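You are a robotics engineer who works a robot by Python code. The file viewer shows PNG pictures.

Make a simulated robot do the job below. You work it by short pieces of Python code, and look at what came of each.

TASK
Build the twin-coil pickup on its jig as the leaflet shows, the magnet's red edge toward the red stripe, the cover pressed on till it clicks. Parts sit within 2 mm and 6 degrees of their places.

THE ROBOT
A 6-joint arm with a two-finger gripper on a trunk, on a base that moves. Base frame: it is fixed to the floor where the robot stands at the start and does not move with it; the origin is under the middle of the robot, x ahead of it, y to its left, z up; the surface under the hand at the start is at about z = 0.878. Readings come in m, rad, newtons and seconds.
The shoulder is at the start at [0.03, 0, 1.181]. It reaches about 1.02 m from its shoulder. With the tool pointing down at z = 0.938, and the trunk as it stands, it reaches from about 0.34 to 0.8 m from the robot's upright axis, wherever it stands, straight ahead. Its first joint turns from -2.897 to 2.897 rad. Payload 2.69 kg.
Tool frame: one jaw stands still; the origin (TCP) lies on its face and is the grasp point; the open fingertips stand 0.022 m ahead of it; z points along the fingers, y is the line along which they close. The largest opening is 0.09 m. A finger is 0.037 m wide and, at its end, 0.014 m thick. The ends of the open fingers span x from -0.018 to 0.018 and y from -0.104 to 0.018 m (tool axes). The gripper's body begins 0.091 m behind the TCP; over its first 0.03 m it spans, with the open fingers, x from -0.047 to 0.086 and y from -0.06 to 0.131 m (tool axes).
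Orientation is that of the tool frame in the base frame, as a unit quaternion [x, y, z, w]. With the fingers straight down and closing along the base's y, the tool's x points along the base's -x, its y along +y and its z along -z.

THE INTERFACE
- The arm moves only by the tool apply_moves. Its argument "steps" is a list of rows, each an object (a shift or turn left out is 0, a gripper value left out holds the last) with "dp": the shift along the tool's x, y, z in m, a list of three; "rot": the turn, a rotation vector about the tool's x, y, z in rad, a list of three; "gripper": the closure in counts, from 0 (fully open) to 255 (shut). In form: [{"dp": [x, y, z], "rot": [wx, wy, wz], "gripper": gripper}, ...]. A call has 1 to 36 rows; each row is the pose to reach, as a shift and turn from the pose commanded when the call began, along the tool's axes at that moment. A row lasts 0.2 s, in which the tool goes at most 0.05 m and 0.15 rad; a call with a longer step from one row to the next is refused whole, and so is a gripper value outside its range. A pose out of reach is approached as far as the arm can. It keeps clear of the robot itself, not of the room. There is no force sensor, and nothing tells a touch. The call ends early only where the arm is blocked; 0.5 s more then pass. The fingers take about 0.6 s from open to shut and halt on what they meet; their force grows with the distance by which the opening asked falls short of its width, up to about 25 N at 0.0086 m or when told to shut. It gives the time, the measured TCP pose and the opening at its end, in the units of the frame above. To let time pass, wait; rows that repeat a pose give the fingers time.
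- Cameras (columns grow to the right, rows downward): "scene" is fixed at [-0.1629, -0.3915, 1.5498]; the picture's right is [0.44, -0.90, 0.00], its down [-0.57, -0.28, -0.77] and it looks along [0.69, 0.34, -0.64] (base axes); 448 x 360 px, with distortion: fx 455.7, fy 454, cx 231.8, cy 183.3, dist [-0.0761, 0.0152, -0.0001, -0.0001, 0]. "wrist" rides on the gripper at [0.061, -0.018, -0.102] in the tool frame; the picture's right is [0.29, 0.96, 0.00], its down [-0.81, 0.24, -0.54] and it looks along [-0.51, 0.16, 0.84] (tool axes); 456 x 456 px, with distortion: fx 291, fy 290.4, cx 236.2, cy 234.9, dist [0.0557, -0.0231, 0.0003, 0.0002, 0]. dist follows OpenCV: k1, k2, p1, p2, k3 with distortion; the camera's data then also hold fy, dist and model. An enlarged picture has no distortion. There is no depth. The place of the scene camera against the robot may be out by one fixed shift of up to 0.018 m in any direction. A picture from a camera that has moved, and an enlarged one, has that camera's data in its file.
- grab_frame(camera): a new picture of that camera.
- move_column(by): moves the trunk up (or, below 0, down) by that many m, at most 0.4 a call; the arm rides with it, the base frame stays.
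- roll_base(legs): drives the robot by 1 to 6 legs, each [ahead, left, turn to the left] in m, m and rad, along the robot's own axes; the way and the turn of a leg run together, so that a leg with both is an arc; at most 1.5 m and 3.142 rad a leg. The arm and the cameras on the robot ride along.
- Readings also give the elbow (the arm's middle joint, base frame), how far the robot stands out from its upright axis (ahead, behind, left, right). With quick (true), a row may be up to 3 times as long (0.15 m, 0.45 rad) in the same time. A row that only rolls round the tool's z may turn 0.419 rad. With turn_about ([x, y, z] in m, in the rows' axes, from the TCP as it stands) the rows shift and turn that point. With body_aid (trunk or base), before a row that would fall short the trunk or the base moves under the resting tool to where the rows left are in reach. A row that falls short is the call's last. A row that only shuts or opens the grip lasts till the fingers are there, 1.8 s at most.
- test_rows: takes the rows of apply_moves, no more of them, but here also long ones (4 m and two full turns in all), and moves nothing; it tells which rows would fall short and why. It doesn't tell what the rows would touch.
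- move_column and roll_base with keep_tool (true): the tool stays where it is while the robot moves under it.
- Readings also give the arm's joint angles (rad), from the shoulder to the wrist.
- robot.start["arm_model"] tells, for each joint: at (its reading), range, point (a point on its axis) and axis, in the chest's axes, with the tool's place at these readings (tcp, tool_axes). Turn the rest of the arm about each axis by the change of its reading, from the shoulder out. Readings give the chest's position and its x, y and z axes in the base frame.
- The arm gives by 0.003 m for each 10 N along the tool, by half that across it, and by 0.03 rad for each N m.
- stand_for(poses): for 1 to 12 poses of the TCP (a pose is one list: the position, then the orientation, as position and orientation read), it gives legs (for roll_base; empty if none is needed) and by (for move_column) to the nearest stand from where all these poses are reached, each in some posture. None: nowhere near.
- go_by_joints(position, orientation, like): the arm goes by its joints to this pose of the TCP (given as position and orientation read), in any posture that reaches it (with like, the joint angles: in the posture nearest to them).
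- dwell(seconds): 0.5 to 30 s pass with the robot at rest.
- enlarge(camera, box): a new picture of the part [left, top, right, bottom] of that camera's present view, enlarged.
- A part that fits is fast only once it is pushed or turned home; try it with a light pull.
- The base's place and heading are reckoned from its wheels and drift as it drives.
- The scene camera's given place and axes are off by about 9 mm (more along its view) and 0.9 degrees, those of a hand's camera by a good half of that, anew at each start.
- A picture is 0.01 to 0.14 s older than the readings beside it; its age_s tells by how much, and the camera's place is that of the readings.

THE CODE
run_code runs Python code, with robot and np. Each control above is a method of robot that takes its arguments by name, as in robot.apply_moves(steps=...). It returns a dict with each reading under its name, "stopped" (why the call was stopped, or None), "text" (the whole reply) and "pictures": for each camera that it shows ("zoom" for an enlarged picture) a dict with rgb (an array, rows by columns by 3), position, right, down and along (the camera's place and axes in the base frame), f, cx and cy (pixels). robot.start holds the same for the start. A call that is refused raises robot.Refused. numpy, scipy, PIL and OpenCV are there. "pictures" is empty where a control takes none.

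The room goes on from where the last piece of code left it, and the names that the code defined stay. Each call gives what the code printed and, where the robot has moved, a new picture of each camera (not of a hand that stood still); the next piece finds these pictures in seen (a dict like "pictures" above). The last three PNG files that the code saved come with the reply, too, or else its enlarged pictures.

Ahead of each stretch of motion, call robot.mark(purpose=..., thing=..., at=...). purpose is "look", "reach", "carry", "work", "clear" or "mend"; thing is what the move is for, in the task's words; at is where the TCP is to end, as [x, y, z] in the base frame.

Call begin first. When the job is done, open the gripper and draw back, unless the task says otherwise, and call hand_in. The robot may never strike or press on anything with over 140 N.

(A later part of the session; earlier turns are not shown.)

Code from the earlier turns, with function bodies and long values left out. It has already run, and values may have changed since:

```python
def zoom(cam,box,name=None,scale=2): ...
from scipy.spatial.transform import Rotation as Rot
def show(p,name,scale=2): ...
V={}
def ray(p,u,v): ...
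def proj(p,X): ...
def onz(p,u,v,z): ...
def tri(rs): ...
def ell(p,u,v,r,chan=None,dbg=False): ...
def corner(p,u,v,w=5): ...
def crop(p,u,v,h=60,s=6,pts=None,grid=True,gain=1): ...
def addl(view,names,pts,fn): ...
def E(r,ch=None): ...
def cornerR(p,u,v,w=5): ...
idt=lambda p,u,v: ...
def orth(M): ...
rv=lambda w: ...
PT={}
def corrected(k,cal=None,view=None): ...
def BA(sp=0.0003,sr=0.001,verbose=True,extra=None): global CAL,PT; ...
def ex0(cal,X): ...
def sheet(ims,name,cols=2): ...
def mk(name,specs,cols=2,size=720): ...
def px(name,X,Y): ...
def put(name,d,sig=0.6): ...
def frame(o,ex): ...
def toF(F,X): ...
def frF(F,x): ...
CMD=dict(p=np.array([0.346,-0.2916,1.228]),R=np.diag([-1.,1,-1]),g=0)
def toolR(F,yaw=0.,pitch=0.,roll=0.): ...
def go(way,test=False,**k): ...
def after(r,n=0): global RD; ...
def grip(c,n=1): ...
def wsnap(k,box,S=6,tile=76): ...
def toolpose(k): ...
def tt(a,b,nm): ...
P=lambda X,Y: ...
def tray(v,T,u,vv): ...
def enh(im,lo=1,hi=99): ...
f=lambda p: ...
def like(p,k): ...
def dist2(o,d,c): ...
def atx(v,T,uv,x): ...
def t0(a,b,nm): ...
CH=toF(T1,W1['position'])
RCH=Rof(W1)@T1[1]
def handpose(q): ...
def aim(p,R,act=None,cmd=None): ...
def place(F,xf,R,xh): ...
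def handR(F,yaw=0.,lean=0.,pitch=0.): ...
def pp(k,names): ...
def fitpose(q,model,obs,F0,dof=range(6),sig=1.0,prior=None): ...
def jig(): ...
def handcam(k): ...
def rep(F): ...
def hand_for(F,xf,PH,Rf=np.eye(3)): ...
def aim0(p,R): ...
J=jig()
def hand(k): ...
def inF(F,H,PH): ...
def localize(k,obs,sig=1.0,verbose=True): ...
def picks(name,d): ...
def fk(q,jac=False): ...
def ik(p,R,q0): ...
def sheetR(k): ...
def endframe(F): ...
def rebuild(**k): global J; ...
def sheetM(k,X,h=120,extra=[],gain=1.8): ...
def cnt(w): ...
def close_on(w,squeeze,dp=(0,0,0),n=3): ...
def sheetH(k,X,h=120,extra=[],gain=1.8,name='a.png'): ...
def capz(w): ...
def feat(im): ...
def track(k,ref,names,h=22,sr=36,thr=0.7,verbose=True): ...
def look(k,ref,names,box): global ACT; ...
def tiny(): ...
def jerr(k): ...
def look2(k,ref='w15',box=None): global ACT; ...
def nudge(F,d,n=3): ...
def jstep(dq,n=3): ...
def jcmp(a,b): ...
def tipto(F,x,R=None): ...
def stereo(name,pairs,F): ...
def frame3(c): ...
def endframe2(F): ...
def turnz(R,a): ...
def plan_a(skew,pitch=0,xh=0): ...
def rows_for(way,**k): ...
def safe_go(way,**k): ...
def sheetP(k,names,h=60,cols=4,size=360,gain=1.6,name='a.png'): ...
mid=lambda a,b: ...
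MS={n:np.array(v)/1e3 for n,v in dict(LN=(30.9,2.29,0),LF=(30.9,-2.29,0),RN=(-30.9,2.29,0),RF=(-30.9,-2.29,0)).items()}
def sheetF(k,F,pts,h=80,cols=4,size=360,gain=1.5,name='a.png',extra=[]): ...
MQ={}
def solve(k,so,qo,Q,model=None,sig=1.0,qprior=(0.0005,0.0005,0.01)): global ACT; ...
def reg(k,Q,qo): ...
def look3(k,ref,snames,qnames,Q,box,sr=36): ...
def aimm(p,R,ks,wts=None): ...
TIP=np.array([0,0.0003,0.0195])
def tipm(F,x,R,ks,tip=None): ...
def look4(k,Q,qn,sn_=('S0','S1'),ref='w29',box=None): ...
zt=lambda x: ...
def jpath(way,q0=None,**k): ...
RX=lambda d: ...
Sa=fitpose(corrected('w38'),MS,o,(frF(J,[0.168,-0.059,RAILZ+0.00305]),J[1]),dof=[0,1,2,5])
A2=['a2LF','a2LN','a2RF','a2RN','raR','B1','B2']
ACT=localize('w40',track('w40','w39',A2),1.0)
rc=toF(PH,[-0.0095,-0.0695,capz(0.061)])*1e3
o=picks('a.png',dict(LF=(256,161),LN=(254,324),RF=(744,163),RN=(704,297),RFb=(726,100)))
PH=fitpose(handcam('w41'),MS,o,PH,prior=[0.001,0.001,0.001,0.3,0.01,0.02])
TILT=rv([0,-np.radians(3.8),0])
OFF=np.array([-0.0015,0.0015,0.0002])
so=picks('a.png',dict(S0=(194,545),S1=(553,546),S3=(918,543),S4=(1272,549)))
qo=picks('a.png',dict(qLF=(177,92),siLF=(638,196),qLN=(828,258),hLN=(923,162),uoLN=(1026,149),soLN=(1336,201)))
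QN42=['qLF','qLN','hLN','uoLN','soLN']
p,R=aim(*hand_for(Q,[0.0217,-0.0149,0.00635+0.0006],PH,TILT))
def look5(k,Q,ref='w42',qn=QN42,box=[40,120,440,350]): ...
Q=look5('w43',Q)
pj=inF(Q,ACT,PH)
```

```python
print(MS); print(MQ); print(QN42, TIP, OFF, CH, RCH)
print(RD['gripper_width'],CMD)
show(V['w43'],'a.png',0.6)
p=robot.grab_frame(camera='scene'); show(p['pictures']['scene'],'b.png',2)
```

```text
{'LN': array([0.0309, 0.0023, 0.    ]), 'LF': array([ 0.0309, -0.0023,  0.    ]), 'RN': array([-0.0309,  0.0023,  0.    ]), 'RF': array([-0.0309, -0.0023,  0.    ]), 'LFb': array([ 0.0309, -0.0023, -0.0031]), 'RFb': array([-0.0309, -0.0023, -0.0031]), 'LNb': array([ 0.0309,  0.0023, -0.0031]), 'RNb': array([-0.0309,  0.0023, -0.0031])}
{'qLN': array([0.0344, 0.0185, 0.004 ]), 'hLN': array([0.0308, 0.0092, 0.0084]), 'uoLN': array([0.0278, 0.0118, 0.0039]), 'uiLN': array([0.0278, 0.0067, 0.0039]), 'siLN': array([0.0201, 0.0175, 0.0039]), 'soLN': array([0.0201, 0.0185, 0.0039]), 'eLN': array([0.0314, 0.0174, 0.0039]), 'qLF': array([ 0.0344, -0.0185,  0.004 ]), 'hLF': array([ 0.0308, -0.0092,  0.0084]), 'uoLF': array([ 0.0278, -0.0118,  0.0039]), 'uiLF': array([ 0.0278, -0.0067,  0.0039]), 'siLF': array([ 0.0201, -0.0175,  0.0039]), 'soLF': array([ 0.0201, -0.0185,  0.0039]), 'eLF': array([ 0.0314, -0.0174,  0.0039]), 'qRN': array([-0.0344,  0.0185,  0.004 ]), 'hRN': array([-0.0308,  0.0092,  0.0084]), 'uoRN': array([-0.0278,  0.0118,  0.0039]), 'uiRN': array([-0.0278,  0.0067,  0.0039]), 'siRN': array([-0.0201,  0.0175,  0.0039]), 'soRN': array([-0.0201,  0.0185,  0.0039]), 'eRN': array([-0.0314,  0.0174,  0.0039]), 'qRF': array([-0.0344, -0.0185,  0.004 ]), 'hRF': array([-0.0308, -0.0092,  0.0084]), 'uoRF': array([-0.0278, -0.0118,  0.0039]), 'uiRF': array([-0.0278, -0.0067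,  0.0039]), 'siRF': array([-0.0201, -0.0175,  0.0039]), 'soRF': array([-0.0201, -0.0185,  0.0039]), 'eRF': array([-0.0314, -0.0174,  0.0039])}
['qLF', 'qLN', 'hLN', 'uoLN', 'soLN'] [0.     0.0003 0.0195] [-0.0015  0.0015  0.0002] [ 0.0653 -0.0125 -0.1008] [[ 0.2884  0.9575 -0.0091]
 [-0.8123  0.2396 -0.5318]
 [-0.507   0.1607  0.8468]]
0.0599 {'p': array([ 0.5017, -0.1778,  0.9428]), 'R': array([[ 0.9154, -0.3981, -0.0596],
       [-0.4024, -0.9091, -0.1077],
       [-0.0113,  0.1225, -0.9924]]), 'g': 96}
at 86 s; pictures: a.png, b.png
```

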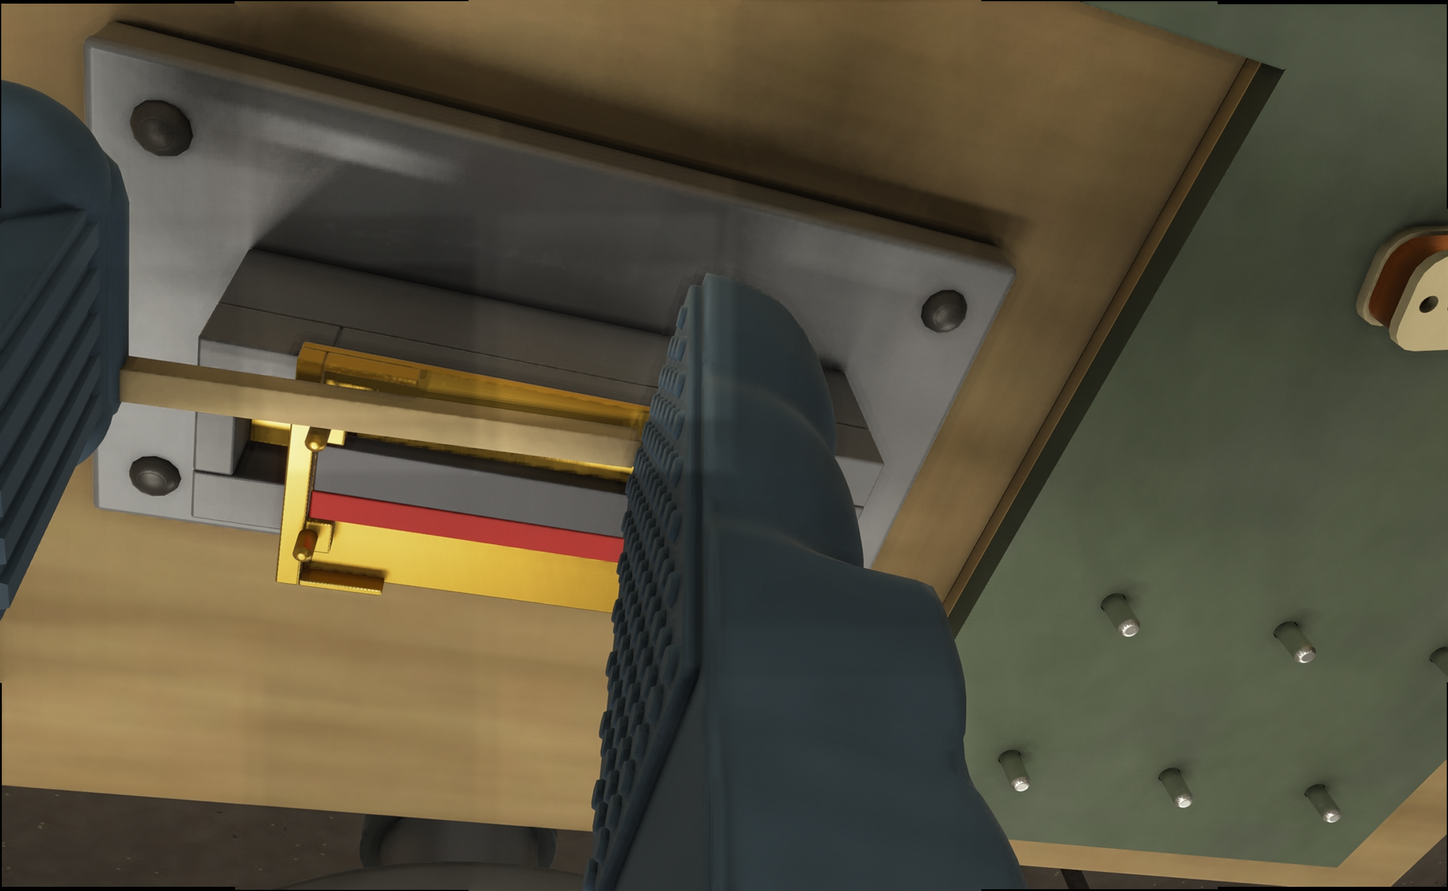

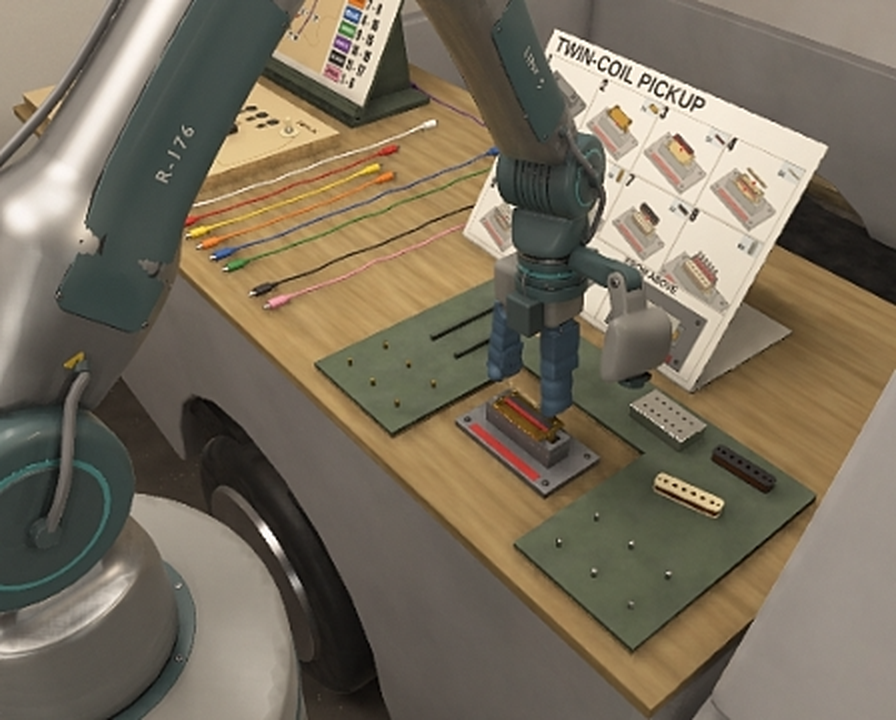

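```python
print(toF(Q,ACT[0])*1e3, Rot.from_matrix(Q[1].T@ACT[1]).as_matrix())
inF(Q,ACT,PH)
print(PH, TILT, RX)
tiny()
```

```text
[ -6.6191 -24.5388  22.8805] [[ 0.0009 -0.9924 -0.1227]
 [-0.9999 -0.003   0.0167]
 [-0.0169  0.1226 -0.9923]]
part at mm [ 21.63 -14.63   7.95] deg [ 0.12 -3.98  0.09]
(array([-0.0096, -0.0299,  0.0115]), array([[-0.0018, -0.9999, -0.0147],
       [-0.9816, -0.001 ,  0.1912],
       [-0.1912,  0.0148, -0.9814]])) [[ 0.9978 -0.     -0.0663]
 [ 0.      1.     -0.    ]
 [ 0.0663  0.      0.9978]] <function <lambda> at 0x7f780908d260>
at 86 s; pictures: z.png
```

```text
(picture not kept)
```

```python
robot.mark(purpose='clear',thing='first spacer',at=[float(x) for x in CMD['p']])
grip(cnt(0.067))
Q=look5('w44',Q)
print(toF(Q,ACT[0])*1e3, toF(J,Q[0])*1e3)
show(V['w44'],'a.png',0.6)
```

```text
rows 1 t 86.4 stopped None pos [0.5007, -0.1774, 0.9428] pos-cmd mm [-1.   0.4  0. ] rot mrad [ 2.9  5.1 -2.5] width 0.066
solve [-0.29 -0.16  0.41  0.23 -0.8   0.49 -0.04 -0.12 -0.09] {'S0': 0.7, 'S1': 0.2, 'S3': 0.2, 'S4': 0.9, 'qLF': 0.1, 'qLN': 0.4, 'hLN': 0.2, 'uoLN': 0.2, 'soLN': 0.4}
w44 hand-cmd mm [-1.18  1.14 -1.06] mrad [ 2.9  6.3 -5.6]
[ -6.3845 -24.5911  22.2786] [ 1.0383 -0.3626  0.1   ]
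at 86 s; pictures: scene, wrist, a.png
```

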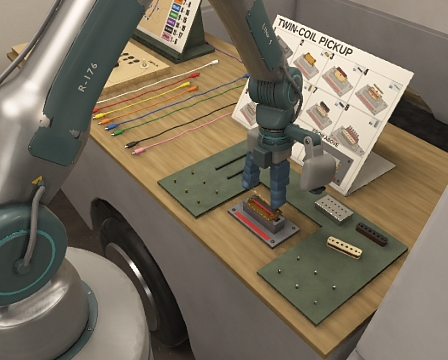

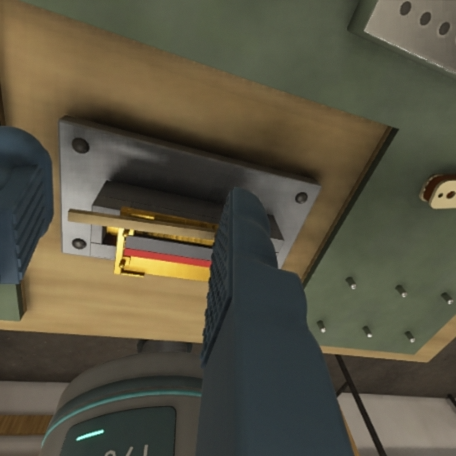

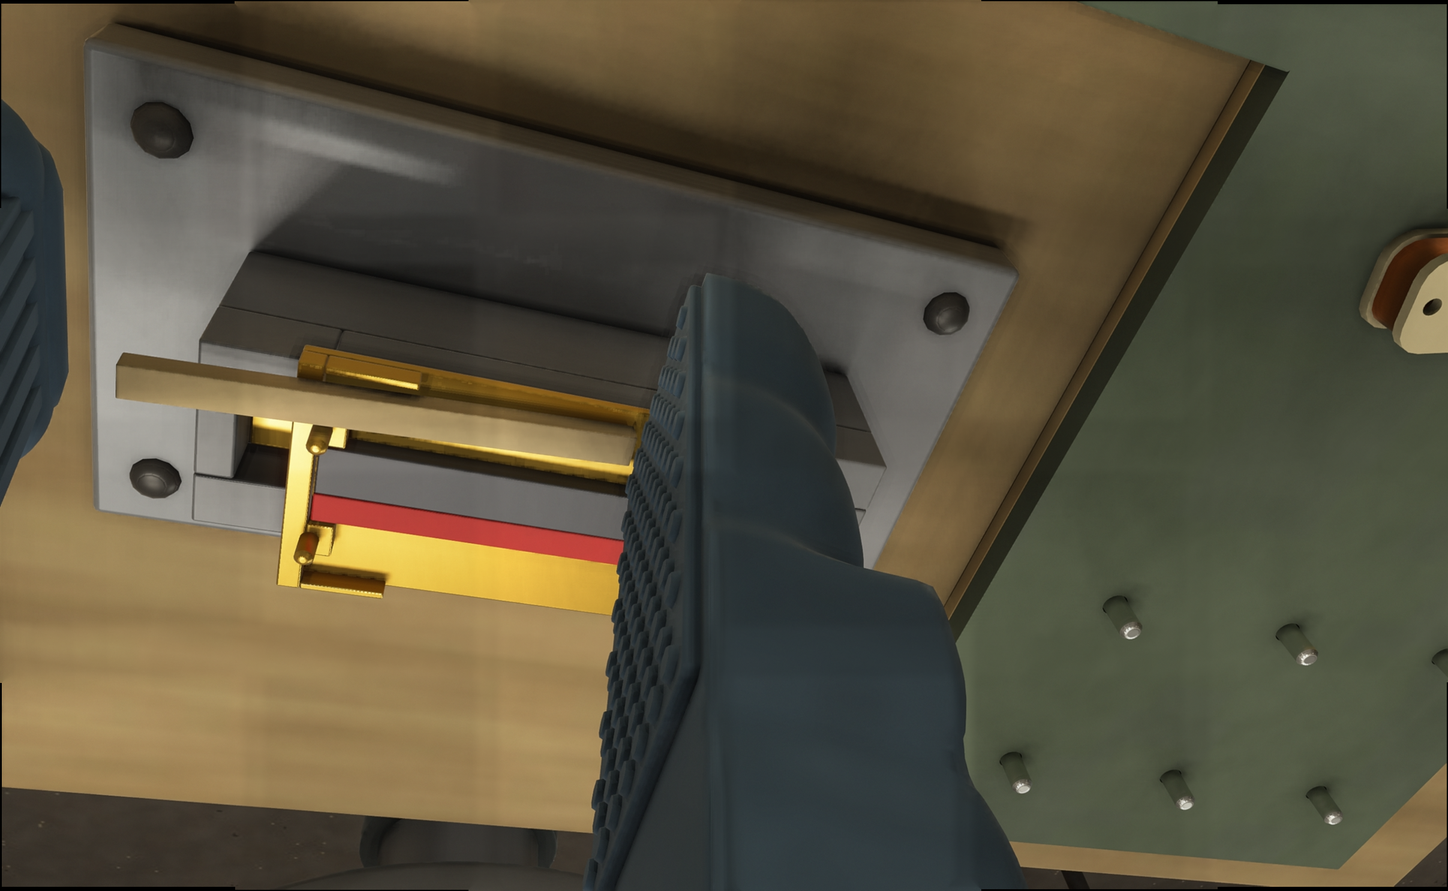

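```python
S0=(frF(Q,np.array([21.8,-14.6,6.4])/1e3),Q[1]@TILT)
c=corrected('w44')
P={n:proj(c,frF(S0,MS[n])) for n in MS}
mk('a.png',[('w44',*P['LN'],70,np.array(list(P.values())),1.3),('w44',*P['RN'],70,np.array(list(P.values())),1.3)],cols=2,size=700)
print(P)
```

```text
{'LN': array([204.7982, 661.9778]), 'LF': array([204.6336, 606.959 ]), 'RN': array([1053.0501,  776.0309]), 'RF': array([1067.4106,  730.6717]), 'LFb': array([216.0523, 584.3987]), 'RFb': array([1062.5934,  709.1165]), 'LNb': array([215.9954, 638.7851]), 'RNb': array([1048.5525,  754.0738])}
at 86 s; pictures: a.png
```

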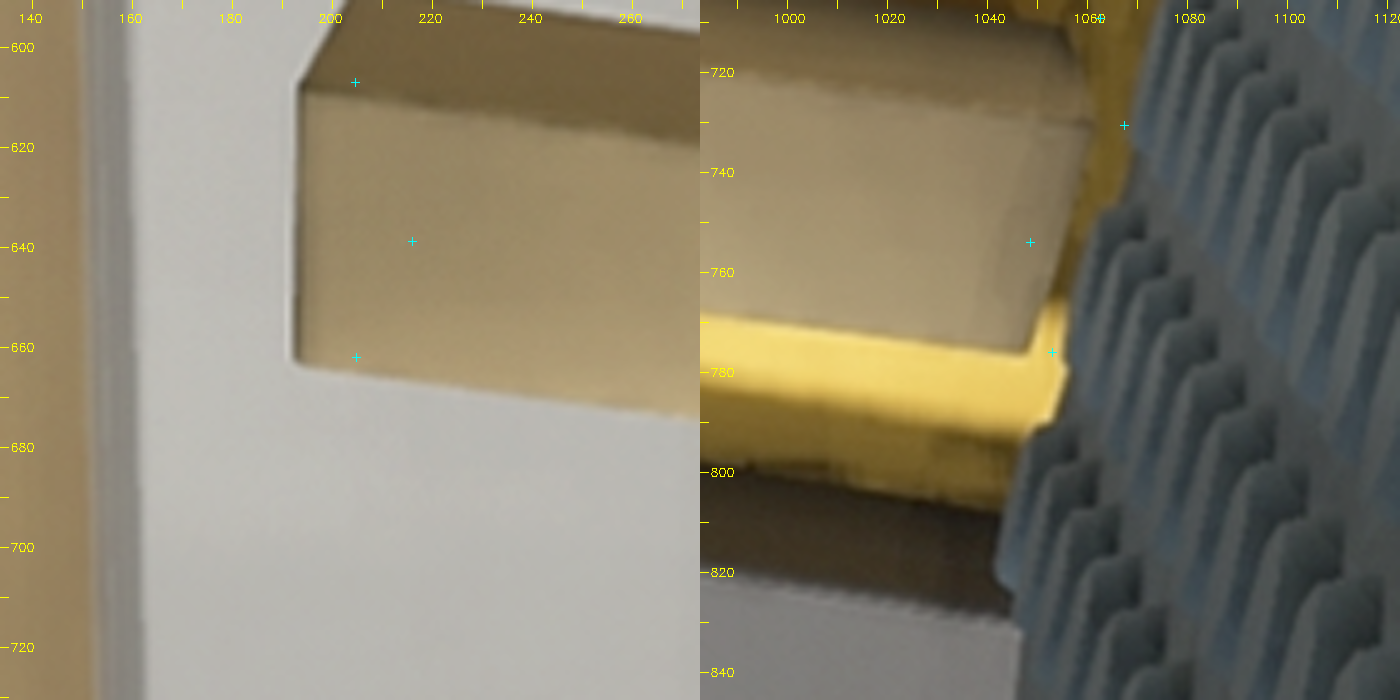

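```python
ob=dict(LF=(193.5,608),LN=(192.5,663),RF=(1061,730),RN=(1048,776.5),RFb=(1055,712))
S1=fitpose(c,MS,ob,S0,dof=[0,1,5])
for n in MS: print(n,np.round(toF(Q,frF(S1,MS[n]))*1e3,2))
print(np.round(proj(c,frF(S1,np.array([MS[n] for n in ob])))-np.array(list(ob.values())),1))
w=0.066+0.0
for w in (0.066,0.072,0.08):
  print(w,'roller centre',[np.round(toF(Q,frF(ACT,np.array([x,-(w+0.0067),capz(w)])))*1e3,1) for x in (-0.011,0,0.011)])
print('tip',[np.round(toF(Q,frF(ACT,np.array([x,0.0003,0.0195])))*1e3,1) for x in (-0.018,0,0.018)])
tiny()
```

```text
fit rms px 1.56 delta [0.62 0.17 1.09]
LN [ 53.25 -12.11   8.49]
LF [ 53.26 -16.69   8.49]
RN [ -8.41 -12.18   4.39]
RF [ -8.41 -16.76   4.39]
LFb [ 53.46 -16.69   5.45]
RFb [ -8.2  -16.76   1.35]
LNb [ 53.46 -12.11   5.45]
RNb [ -8.21 -12.18   1.35]
[[ 0.9 -0.1]
 [ 2.4  0. ]
 [-1.6  0.9]
 [-2.7 -0.2]
 [-0.2 -2.7]]
0.066 roller centre [array([ 65.3, -13.3,   9.9]), array([ 65.3, -24.3,   9.7]), array([ 65.3, -35.3,   9.5])]
0.072 roller centre [array([ 71.5, -13.3,  11.2]), array([ 71.5, -24.3,  11. ]), array([ 71.5, -35.3,  10.8])]
0.08 roller centre [array([ 79.9, -13.4,  13.5]), array([ 79.9, -24.4,  13.3]), array([ 79.9, -35.4,  13.1])]
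tip [array([-9.1, -6.2,  3.3]), array([ -9.1, -24.2,   3. ]), array([ -9.1, -42.2,   2.6])]
at 86 s; pictures: z.png
```

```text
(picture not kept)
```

```python
def roller(w,x=-0.011): return np.array([x,-(w+0.0067),capz(w)])
E2=endframe2(Q)
for lean in (10.7,11.2,11.7):
    Rp=handR(E2,lean=lean)
    p=place(Q,np.array([49,-14.8,11.0])/1e3,Rp,roller(0.066))
    print(lean,[np.round(toF(Q,p+Rp@np.array([x,y,0.0195]))*1e3,1) for x in (-0.018,0.018) for y in (0.0003,0.014)])
Rp=handR(E2,lean=11.4)
ks=['w42','w43','w44']
p1,R1=tipm(Q,[62.5,-14.8,11.0],Rp,ks,tip=roller(0.066))
p2,R2=tipm(Q,[48.8,-14.8,11.0],Rp,ks,tip=roller(0.066))
for k in ks: hand(k)
way=[(p1,R1,None,0.003),(p2,R2,None,0.002)]
jpath(way); go(way,test=True)
```

```text
10.7 [array([-25.7,  -7.8,   9. ]), array([-39.1,  -7.8,  11.6]), array([-25.7, -43.8,   9. ]), array([-39.1, -43.8,  11.6])]
11.2 [array([-25.7,  -7.8,   9.7]), array([-39.1,  -7.8,  12.3]), array([-25.7, -43.8,   9.7]), array([-39.1, -43.8,  12.3])]
11.7 [array([-25.7,  -7.8,  10.3]), array([-39.1,  -7.8,  13.1]), array([-25.7, -43.8,  10.3]), array([-39.1, -43.8,  13.1])]
w42 hand-cmd mm [-1.65  1.42 -1.35] mrad [-1.5  4.5 -4.7]
w43 hand-cmd mm [-1.41  1.04 -0.46] mrad [ 2.2  5.2 -5.5]
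w44 hand-cmd mm [-1.18  1.14 -1.06] mrad [ 2.9  6.3 -5.6]
11 min [ 0.27  0.65  1.93 -0.36  0.59 -2.81] max [ 0.3   0.66  1.94 -0.25  0.61 -2.71] end [ 0.3   0.65  1.94 -0.36  0.6  -2.72] largest step [0.01 0.   0.   0.05 0.01 0.05]
11 every row is in reach
at 86 s; pictures: scene, wrist
```

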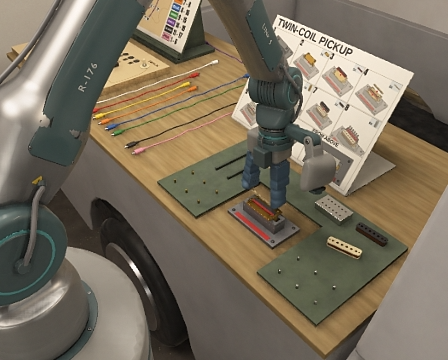

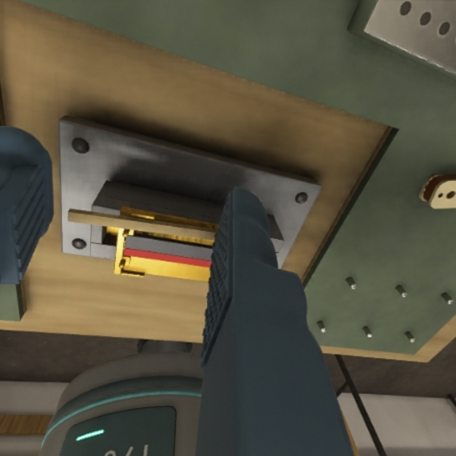

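```python
robot.mark(purpose='work',thing='first spacer',at=[float(x) for x in p2])
go(way)
Q=look5('w45',Q)
print('roller',toF(Q,frF(ACT,roller(RD['gripper_width'])))*1e3,'tip',toF(Q,frF(ACT,np.array([-0.018,0.0003,0.0195])))*1e3, toF(J,Q[0])*1e3)
show(V['w45'],'a.png',0.6)
```

```text
rows 11 t 88.9 stopped None pos [0.4961, -0.191, 0.9496] pos-cmd mm [-0.6  1.3  0.2] rot mrad [ 1.2  4.  -3.7] width 0.066
solve [ 0.35  0.27  0.23  0.71 -0.24 -0.23  0.17  0.29  2.  ] {'S0': 0.4, 'S1': 0.1, 'S4': 0.6, 'qLF': 1.0, 'qLN': 0.7, 'hLN': 0.7, 'uoLN': 0.4, 'soLN': 0.5}
w45 hand-cmd mm [-1.31  2.44 -0.65] mrad [ 1.3  2.5 -5.5]
roller [ 49.797  -14.8297  11.3664] tip [-24.873   -7.6688  10.1737] [ 1.2132 -0.0739  0.1   ]
at 89 s; pictures: scene, wrist, a.png
```

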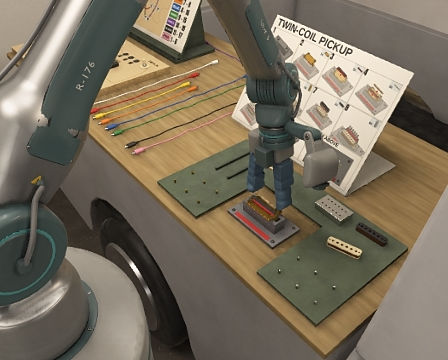

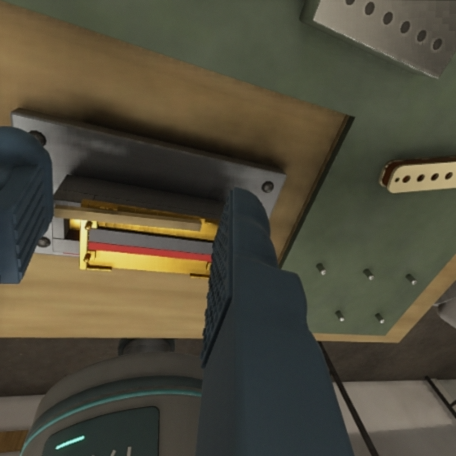

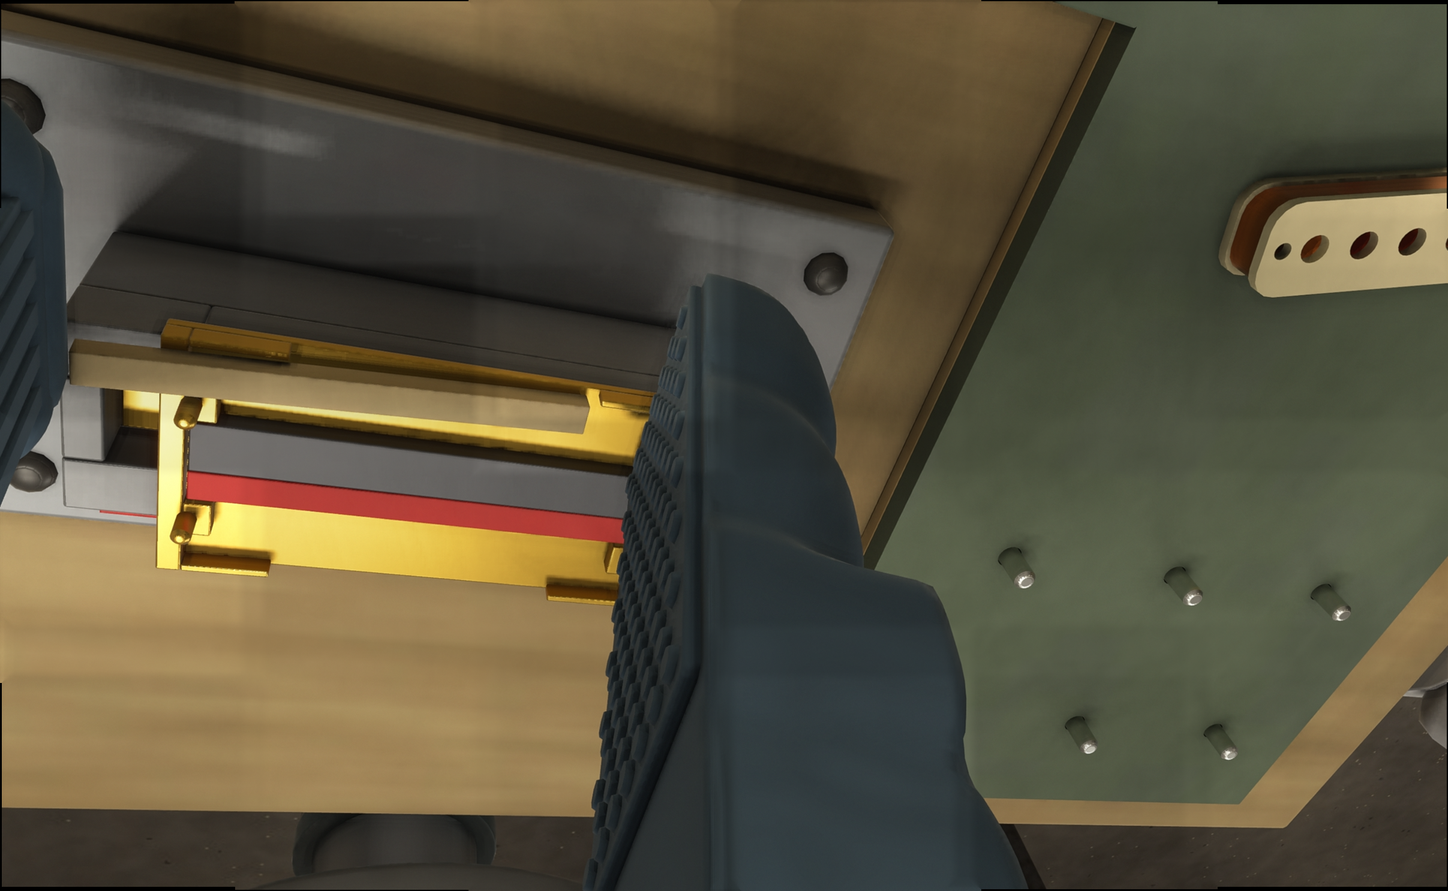

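```python
c=corrected('w45')
TL=lambda xL: rv([0,-np.arctan2(2.7,31.4-(xL-61.8)),0])
S0=(frF(Q,np.array([12.3,-14.6,5.95])/1e3),Q[1]@TL(43.2))
P={n:proj(c,frF(S0,MS[n])) for n in MS}
ex=proj(c,frF(Q,np.array([MQ['siRF'],MQ['soRF'],MQ['siLF'],MQ['soLF'],[-0.0201,-0.01745,0.00125],[-0.0201,-0.0185,0.00125]])))
mk('a.png',[('w45',*P['LN'],90,np.array(list(P.values())),1.3),('w45',P['RF'][0]+20,P['RF'][1]+10,70,np.r_[np.array(list(P.values())),ex],1.3)],cols=2,size=700)
print(P,ex)
```

```text
{'LN': array([119.8468, 643.6467]), 'LF': array([118.2858, 588.1784]), 'RN': array([966.4285, 731.4854]), 'RF': array([978.7123, 686.1179]), 'LFb': array([128.2124, 566.604 ]), 'RFb': array([973.1169, 666.2757]), 'LNb': array([129.562 , 621.4212]), 'RNb': array([961.1168, 711.2256])} [[ 997.8305  679.8767]
 [1000.5665  669.9932]
 [ 479.9348  604.9269]
 [ 480.9852  593.784 ]
 [ 994.4897  663.6901]
 [ 997.3671  653.1933]]
at 89 s; pictures: a.png
```

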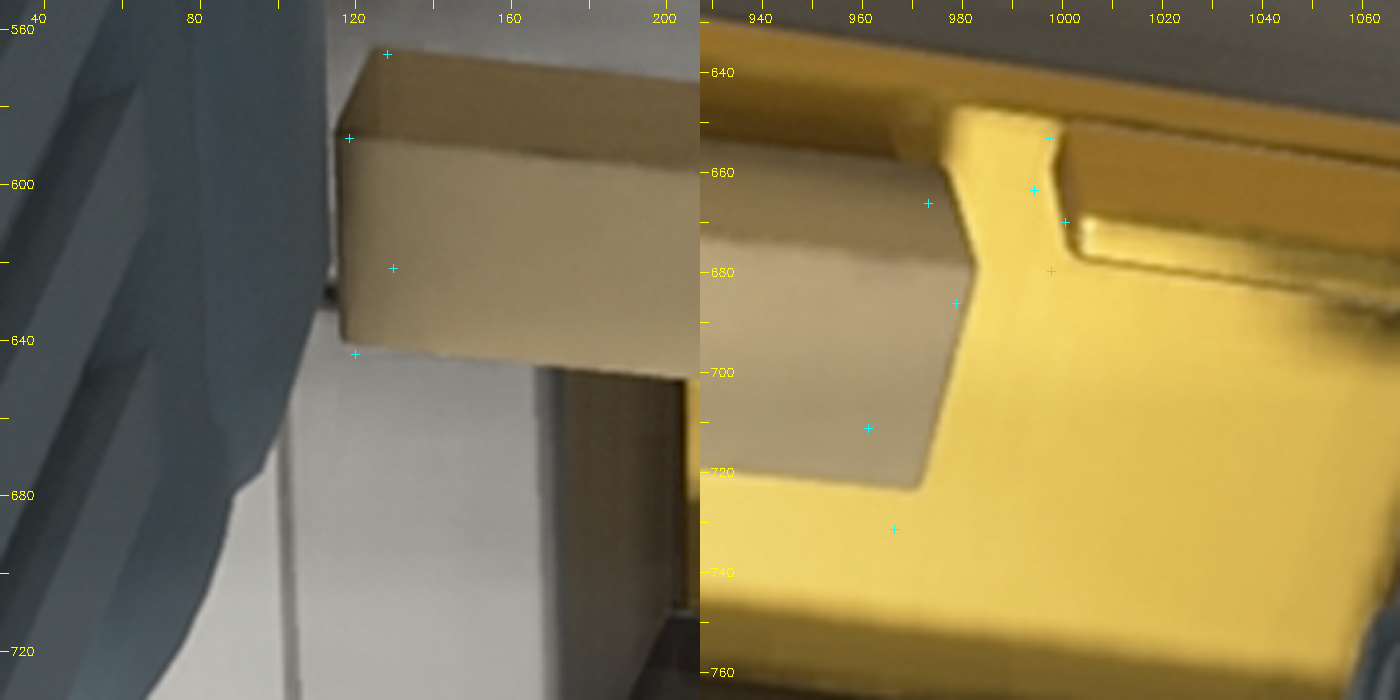

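```python
ob=dict(LF=(115,586),LN=(116.5,640.5),LFb=(124.5,564.5),RF=(982.5,679),RN=(971,723.5),RFb=(976.5,659))
S1=fitpose(c,MS,ob,S0,dof=[0,1,5])
for n in ('LF','LN','RF','RN'): print(n,np.round(toF(Q,frF(S1,MS[n]))*1e3,2))
print('rim',toF(Q,onz(c,1002.5,677,frF(Q,MQ['siRF'])[2]))*1e3)
robot.mark(purpose='work',thing='first spacer',at=[float(x) for x in CMD['p']+Q[1]@np.array([-4.5,-0.9,0])/1e3])
nudge(Q,[-4.5,-0.9,-0.2],n=4)
Q=look5('w46',Q)
print('roller',toF(Q,frF(ACT,roller(RD['gripper_width'])))*1e3,'tip',toF(Q,frF(ACT,np.array([-0.018,0.0003,0.0195])))*1e3, toF(J,Q[0])*1e3)
mk('a.png',[('w46',300,650,220),('w46',940,700,120)],cols=2,size=700)
```

```text
fit rms px 1.82 delta [ 0.1  -0.49  9.54]
LF [ 43.28 -17.08   7.62]
LN [ 43.23 -12.5    7.62]
RF [-18.43 -17.67   4.29]
RN [-18.47 -13.09   4.29]
rim [-20.397  -17.8397   3.87  ]
rows 6 t 90.2 stopped None pos [0.4962, -0.1959, 0.9491] pos-cmd mm [ 0.5  0.9 -0.1] rot mrad [ 1.2  4.  -3.7] width 0.066
solve [-0.9   1.07  0.5   0.35  0.11 -0.24  0.1   0.1   0.22] {'S0': 0.4, 'S1': 0.2, 'S4': 0.5, 'qLF': 0.6, 'qLN': 1.1, 'hLN': 0.8, 'uoLN': 0.5, 'soLN': 0.4}
w46 hand-cmd mm [-1.31  2.02 -0.29] mrad [ 1.   1.4 -5.5]
roller [ 44.8119 -16.0359  11.5259] tip [-29.8562  -8.8591  10.3132] [1.3136 0.0254 0.1   ]
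at 90 s; pictures: scene, wrist, a.png
```

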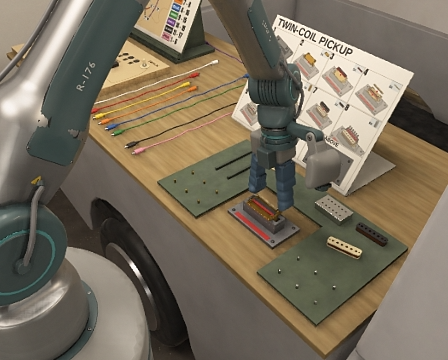

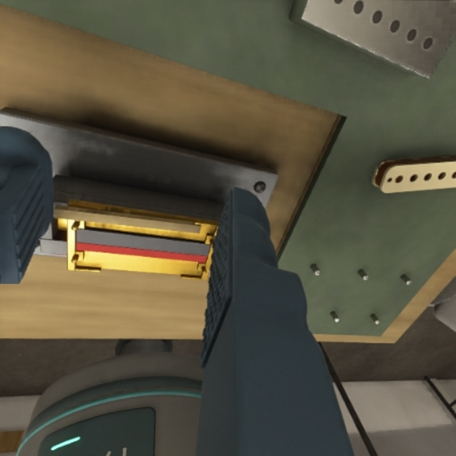

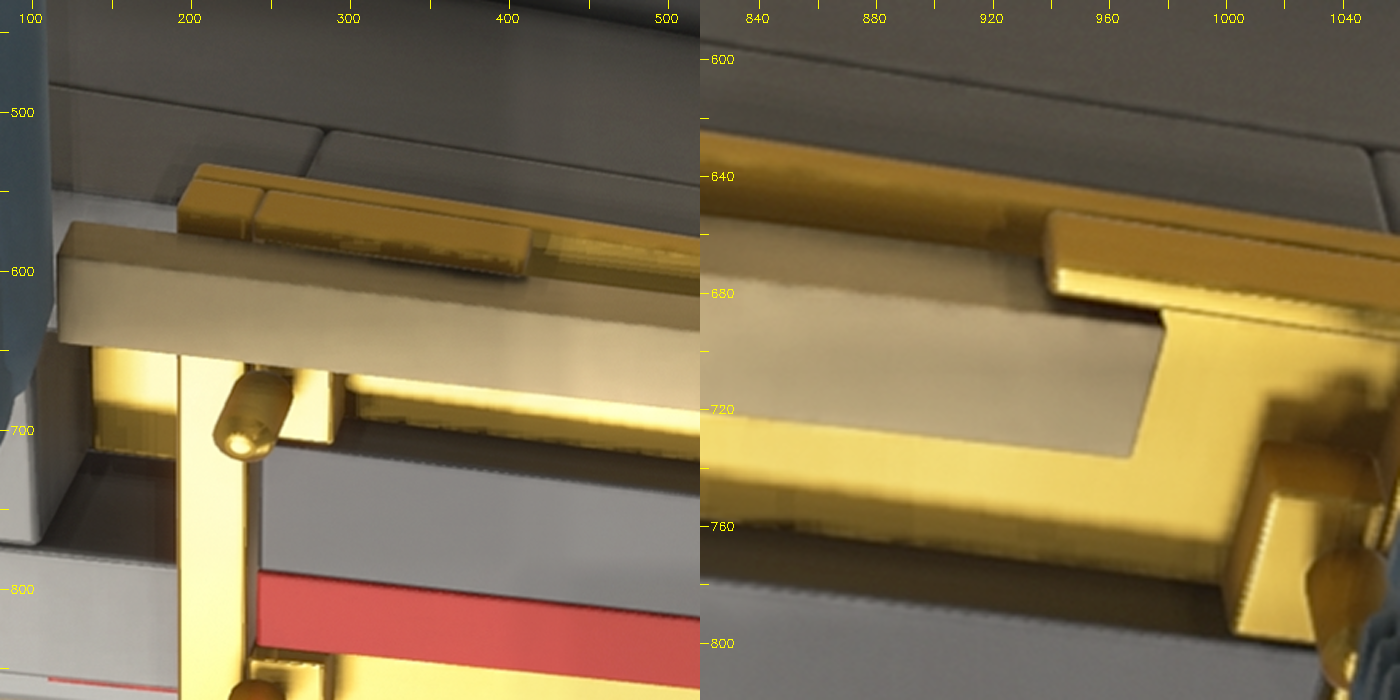

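```python
robot.mark(purpose='work',thing='first spacer',at=[float(x) for x in CMD['p']+Q[1]@np.array([-8.8,0,-0.4])/1e3])
nudge(Q,[-8.8,0.1,-0.4],n=4)
Q=look5('w47',Q)
print('roller',toF(Q,frF(ACT,roller(RD['gripper_width'])))*1e3,'tip',toF(Q,frF(ACT,np.array([-0.018,0.0003,0.0195])))*1e3, toF(J,Q[0])*1e3)
mk('a.png',[('w47',230,650,150),('w47',940,720,150)],cols=2,size=700)
```

```text
rows 11 t 92.6 stopped None pos [0.4918, -0.2032, 0.951] pos-cmd mm [-0.3  1.6  2.2] rot mrad [ 3.1  3.6 -3.8] width 0.0663
solve [ 0.86  0.62  0.4  -0.68  0.1   0.01 -0.51  0.18 -4.44] {'S0': 0.2, 'S1': 0.3, 'S4': 0.1, 'qLN': 1.2, 'hLN': 0.8, 'uoLN': 0.5, 'soLN': 0.4}
w47 hand-cmd mm [-1.09  2.97 -0.21] mrad [ 3.4  1.6 -4.7]
roller [ 37.8975 -15.6885  11.3977] tip [-37.1157  -8.8992  10.0029] [0.7997 0.2089 0.1   ]
at 93 s; pictures: scene, wrist, a.png
```

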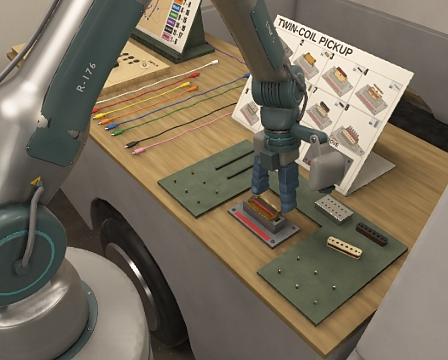

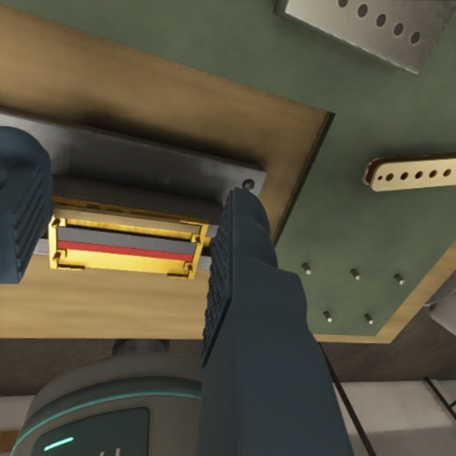

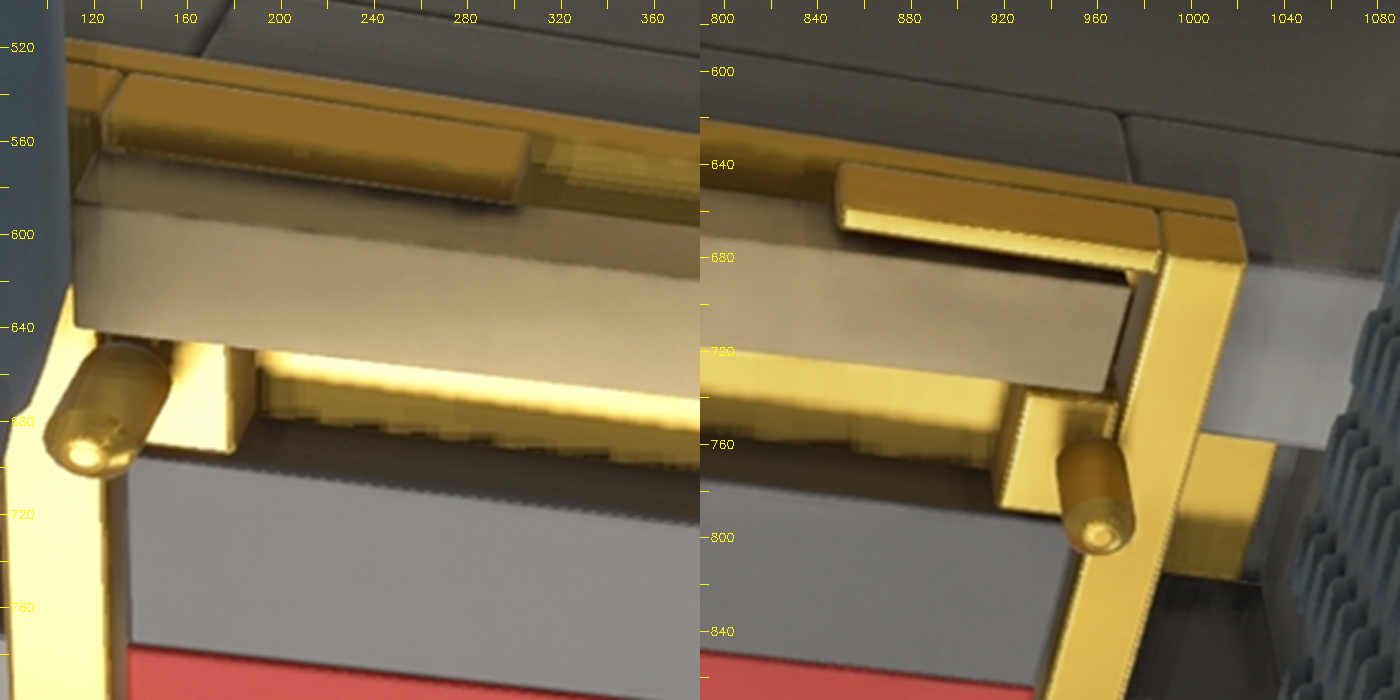

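```python
nudge(Q,[-1.5,0,-0.3],n=3)
Q=look5('w48',Q)
print('roller',toF(Q,frF(ACT,roller(RD['gripper_width'])))*1e3,'tip',toF(Q,frF(ACT,np.array([-0.018,0.0003,0.0195])))*1e3, toF(J,Q[0])*1e3)
mk('a.png',[('w48',230,650,150),('w48',940,720,150)],cols=2,size=700)
```

```text
rows 3 t 93.4 stopped None pos [0.4906, -0.2052, 0.9503] pos-cmd mm [-0.8  1.   1.8] rot mrad [ 6.8  0.8 -3.2] width 0.0667
solve [-0.18  0.11  0.76 -0.91  0.41  0.31 -0.58  0.37 -0.68] {'S0': 0.7, 'S1': 0.1, 'S4': 0.7, 'qLN': 1.3, 'hLN': 0.9, 'uoLN': 0.8, 'soLN': 0.6}
w48 hand-cmd mm [-2.04  2.33  0.89] mrad [ 4.1 -0.2 -7.3]
roller [ 36.4758 -15.6382  12.3235] tip [-38.938   -8.708   10.7784] [0.2242 0.582  0.1   ]
at 93 s; pictures: scene, wrist, a.png
```

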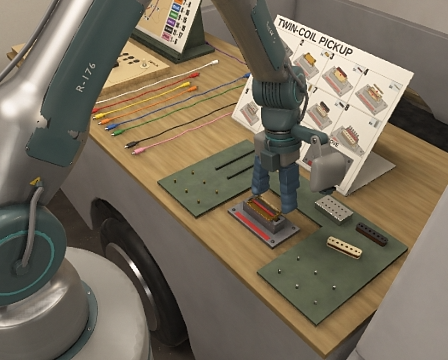

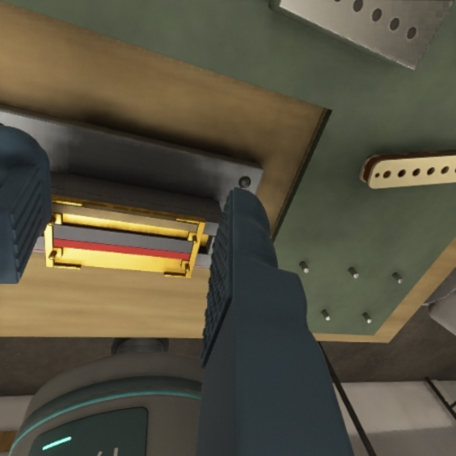

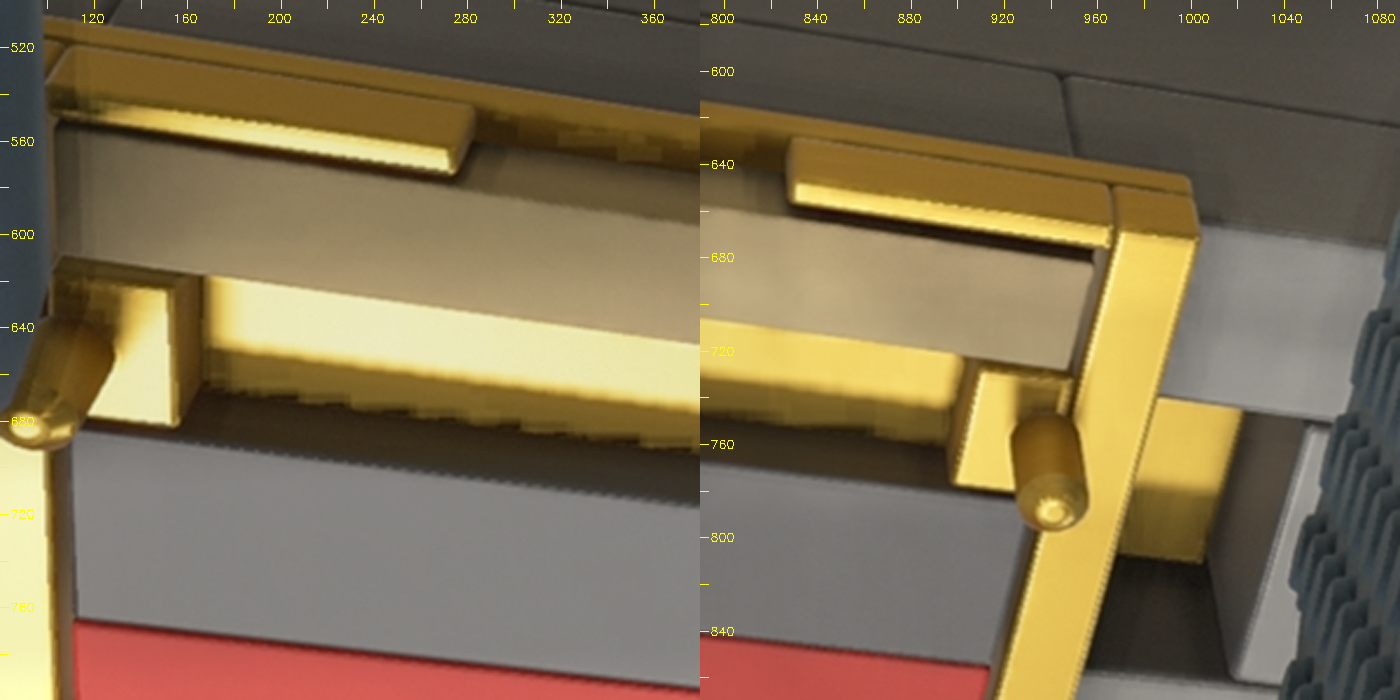

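```python
print({n:tuple(np.round(toF(J,PT[n])*1e3,1)) for n in PT if n[0]!='@'}.__repr__().replace('np.float64',''))
print(list(V))
print(J)
p=zoom('scene',[190,130,270,210],'a.png',2)
```

```text
{'bk0': ((-145.7), (-133.5), (-19.2)), 'bk1': ((-151.9), (-134.0), (-19.2)), 'bk2': ((-161.7), (-134.6), (-19.2)), 'bk3': ((-171.5), (-135.2), (-19.2)), 'bk4': ((-181.3), (-135.9), (-19.2)), 'bk5': ((-191.0), (-136.5), (-19.2)), 'bk6': ((-200.8), (-137.2), (-19.2)), 'bk7': ((-207.1), (-137.6), (-19.2)), 'cr0': ((-134.7), (-54.1), (-18.9)), 'cr1': ((-140.7), (-55.9), (-18.9)), 'cr2': ((-150.1), (-58.7), (-18.9)), 'cr3': ((-159.5), (-61.5), (-18.9)), 'cr4': ((-168.9), (-64.3), (-18.9)), 'cr5': ((-178.3), (-67.0), (-18.9)), 'cr6': ((-187.6), (-69.8), (-18.9)), 'cr7': ((-193.6), (-71.6), (-18.9)), 'cv0': ((-56.5), (-120.1), (-13.7)), 'cv1': ((-66.3), (-119.8), (-13.7)), 'cv10': ((-96.3), (-137.2), (-13.7)), 'cv11': ((-106.0), (-136.8), (-13.7)), 'cv2': ((-76.0), (-119.4), (-13.7)), 'cv3': ((-85.8), (-119.1), (-13.7)), 'cv4': ((-95.6), (-118.8), (-13.7)), 'cv5': ((-105.4), (-118.5), (-13.7)), 'cv6': ((-57.1), (-138.5), (-13.7)), 'cv7': ((-66.9), (-138.2), (-13.7)), 'cv8': ((-76.7), (-137.8), (-13.7)), 'cv9': ((-86.5), (-137.5), (-13.7)), 'm0': ((244.8), (104.4), (-30.0)), 'm1': ((94.7), (104.7), (-30.0)), 'm2': ((-95.0), (104.7), (-30.0)), 'm3': ((-244.3), (104.9), (-30.0)), 'm4': ((-244.5), (-169.3), (-30.0)), 'm5': ((-94.9), (-79.7), (-30.0)), 'm6': ((94.9), (-80.1), (-30.0)), 'st0': ((50.1), (36.8), (-29.6)), 'st1': ((50.1), (26.9), (-29.6)), 'st2': ((-49.7), (26.8), (-29.7)), 'st3': ((-49.7), (36.9), (-29.6)), 'bLN': ((47.7), (14.8), (-29.4)), 'bRN': ((-47.7), (14.7), (-29.3)), 'fRF': ((-228.8), (-15.1), (-28.5)), 'fRN': ((-229.0), (-3.2), (-28.3)), 'gLF': ((-156.1), (-17.4),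 (-9.5)), 'gLN': ((-156.3), (1.0), (-9.3)), 'gRF': ((-217.7), (-18.2), (-9.3)), 'gRN': ((-217.8), (0.2), (-9.5)), 'iRN': ((-32.0), (6.6), (-3.1)), 'jLF': ((47.8), (-15.0), (-3.1)), 'jLN': ((47.7), (14.7), (-3.1)), 'jRN': ((-47.6), (14.8), (-3.1)), 'kLF': ((43.1), (-6.4), (-3.2)), 'kLN': ((43.0), (6.2), (-3.1)), 'kRN': ((-42.9), (6.2), (-3.1)), 'pLF': ((-152.6), (-26.6), (-13.6)), 'pLN': ((-153.0), (10.3), (-13.6)), 'pRF': ((-221.1), (-27.5), (-13.6)), 'pRN': ((-221.5), (9.5), (-13.6)), 'tLF': ((31.8), (-14.6), (-0.0)), 'tLN': ((31.6), (14.7), (0.0)), 'tRN': ((-31.7), (14.8), (0.0)), 'gmLF': ((199.2), (-51.6), (-19.1)), 'gmLN': ((197.7), (-39.4), (-19.1)), 'gmLm': ((198.3), (-44.0), (-19.1)), 'gmRF': ((137.8), (-58.9), (-19.0)), 'gmRN': ((136.3), (-46.8), (-19.1)), 'gmRm': ((136.9), (-51.4), (-19.0)), 'raR': ((145.2), (-25.4), (-22.5)), 'raRb': ((145.7), (-25.6), (-30.0)), 'raRl': ((150.9), (-25.3), (-22.5)), 'aLF': ((163.8), (-101.2), (-15.2)), 'aLN': ((163.3), (-96.7), (-15.4)), 'aRF': ((103.4), (-108.1), (-26.9)), 'aRN': ((102.9), (-103.6), (-27.0)), 'aRNb': ((103.3), (-103.7), (-29.9)), 'cLF': ((127.2), (-131.1), (-26.9)), 'cLN': ((126.2), (-126.7), (-26.9)), 'cRF': ((66.5), (-143.8), (-26.9)), 'cRN': ((65.6), (-139.4), (-27.0)), 'cRNb': ((65.7), (-139.5), (-30.0)), 'iRF': ((-32.1), (-6.6), (-3.1)), 'jRF': ((-47.6), (-14.9), (-3.2)), 'kRF': ((-42.8), (-6.4), (-3.1)), 'tRF': ((-31.6), (-14.9), (-0.0)), 'B0': ((214.9), (24.7), (-21.8)), 'B1': ((170.0), (24.7), (-21.7)), 'B2': ((125.2), (24.8), (-21.7)), 'B3': ((215.0), (74.6), (-21.8)), 'B4': ((170.0), (74.6), (-21.8)), 'B5': ((125.2), (74.7), (-21.8)), 'S0': ((-124.6), (25.1), (-21.5)), 'S1': ((-169.6), (24.9), (-21.5)), 'S2': ((-214.6), (25.0), (-21.5)), 'S3': ((-124.6), (75.0), (-21.5)), 'S4': ((-169.6), (74.7), (-21.6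)), 'S5': ((-214.5), (74.8), (-21.5)), 'eLN': ((31.3), (16.8), (3.8)), 'eRN': ((-31.5), (16.6), (3.9)), 'hLN': ((30.7), (8.4), (8.4)), 'hRN': ((-30.9), (8.5), (8.5)), 'qLN': ((34.3), (17.8), (3.8)), 'qRN': ((-34.6), (17.7), (4.2)), 'sLN': ((20.0), (16.8), (3.9)), 'uLNi': ((27.9), (5.9), (3.9)), 'uLNo': ((27.7), (11.1), (4.0)), 'uRNi': ((-28.0), (6.0), (4.0)), 'uRNo': ((-28.0), (11.2), (3.9)), 'qRF': ((-34.5), (-19.1), (6.9)), 'qLF': ((34.3), (-19.2), (6.5)), 'hRF': ((-30.8), (-9.8), (11.3)), 'hLF': ((30.7), (-9.9), (11.2)), 'a2LF': ((198.8), (-61.2), (-18.7)), 'a2LN': ((198.8), (-56.7), (-18.7)), 'a2RF': ((137.0), (-61.4), (-18.7)), 'a2RN': ((137.0), (-56.8), (-18.7))}
['s0', 'w0', 's1', 'w1', 's2', 'w2', 's3', 'tmp', 'w3', 'w4', 'w5', 'w6', 'w7', 'w8', 'w9', 'w10', 'w11', 'w12', 'w13', 'w14', 'w15', 'w16', 'w17', 'w18', 'w19', 'w20', 'w21', 'w22', 'w23', 'w24', 's4', 'w25', 'w26', 'w27', 'w28', 'w29', 'w30', 'w31', 's5', 'w32', 'w33', 's6', 'w34', 'w35', 'w36', 'w37', 'w38', 'w39', 'w40', 'w41', 'w42', 'w43', 'w44', 'w45', 'w46', 'w47', 'w48']
(array([ 0.4799, -0.1616,  0.9194]), array([[ 0.4078, -0.9131,  0.    ],
       [ 0.9131,  0.4078,  0.    ],
       [ 0.    ,  0.    ,  1.    ]]))
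at 93 s; pictures: a.png
```

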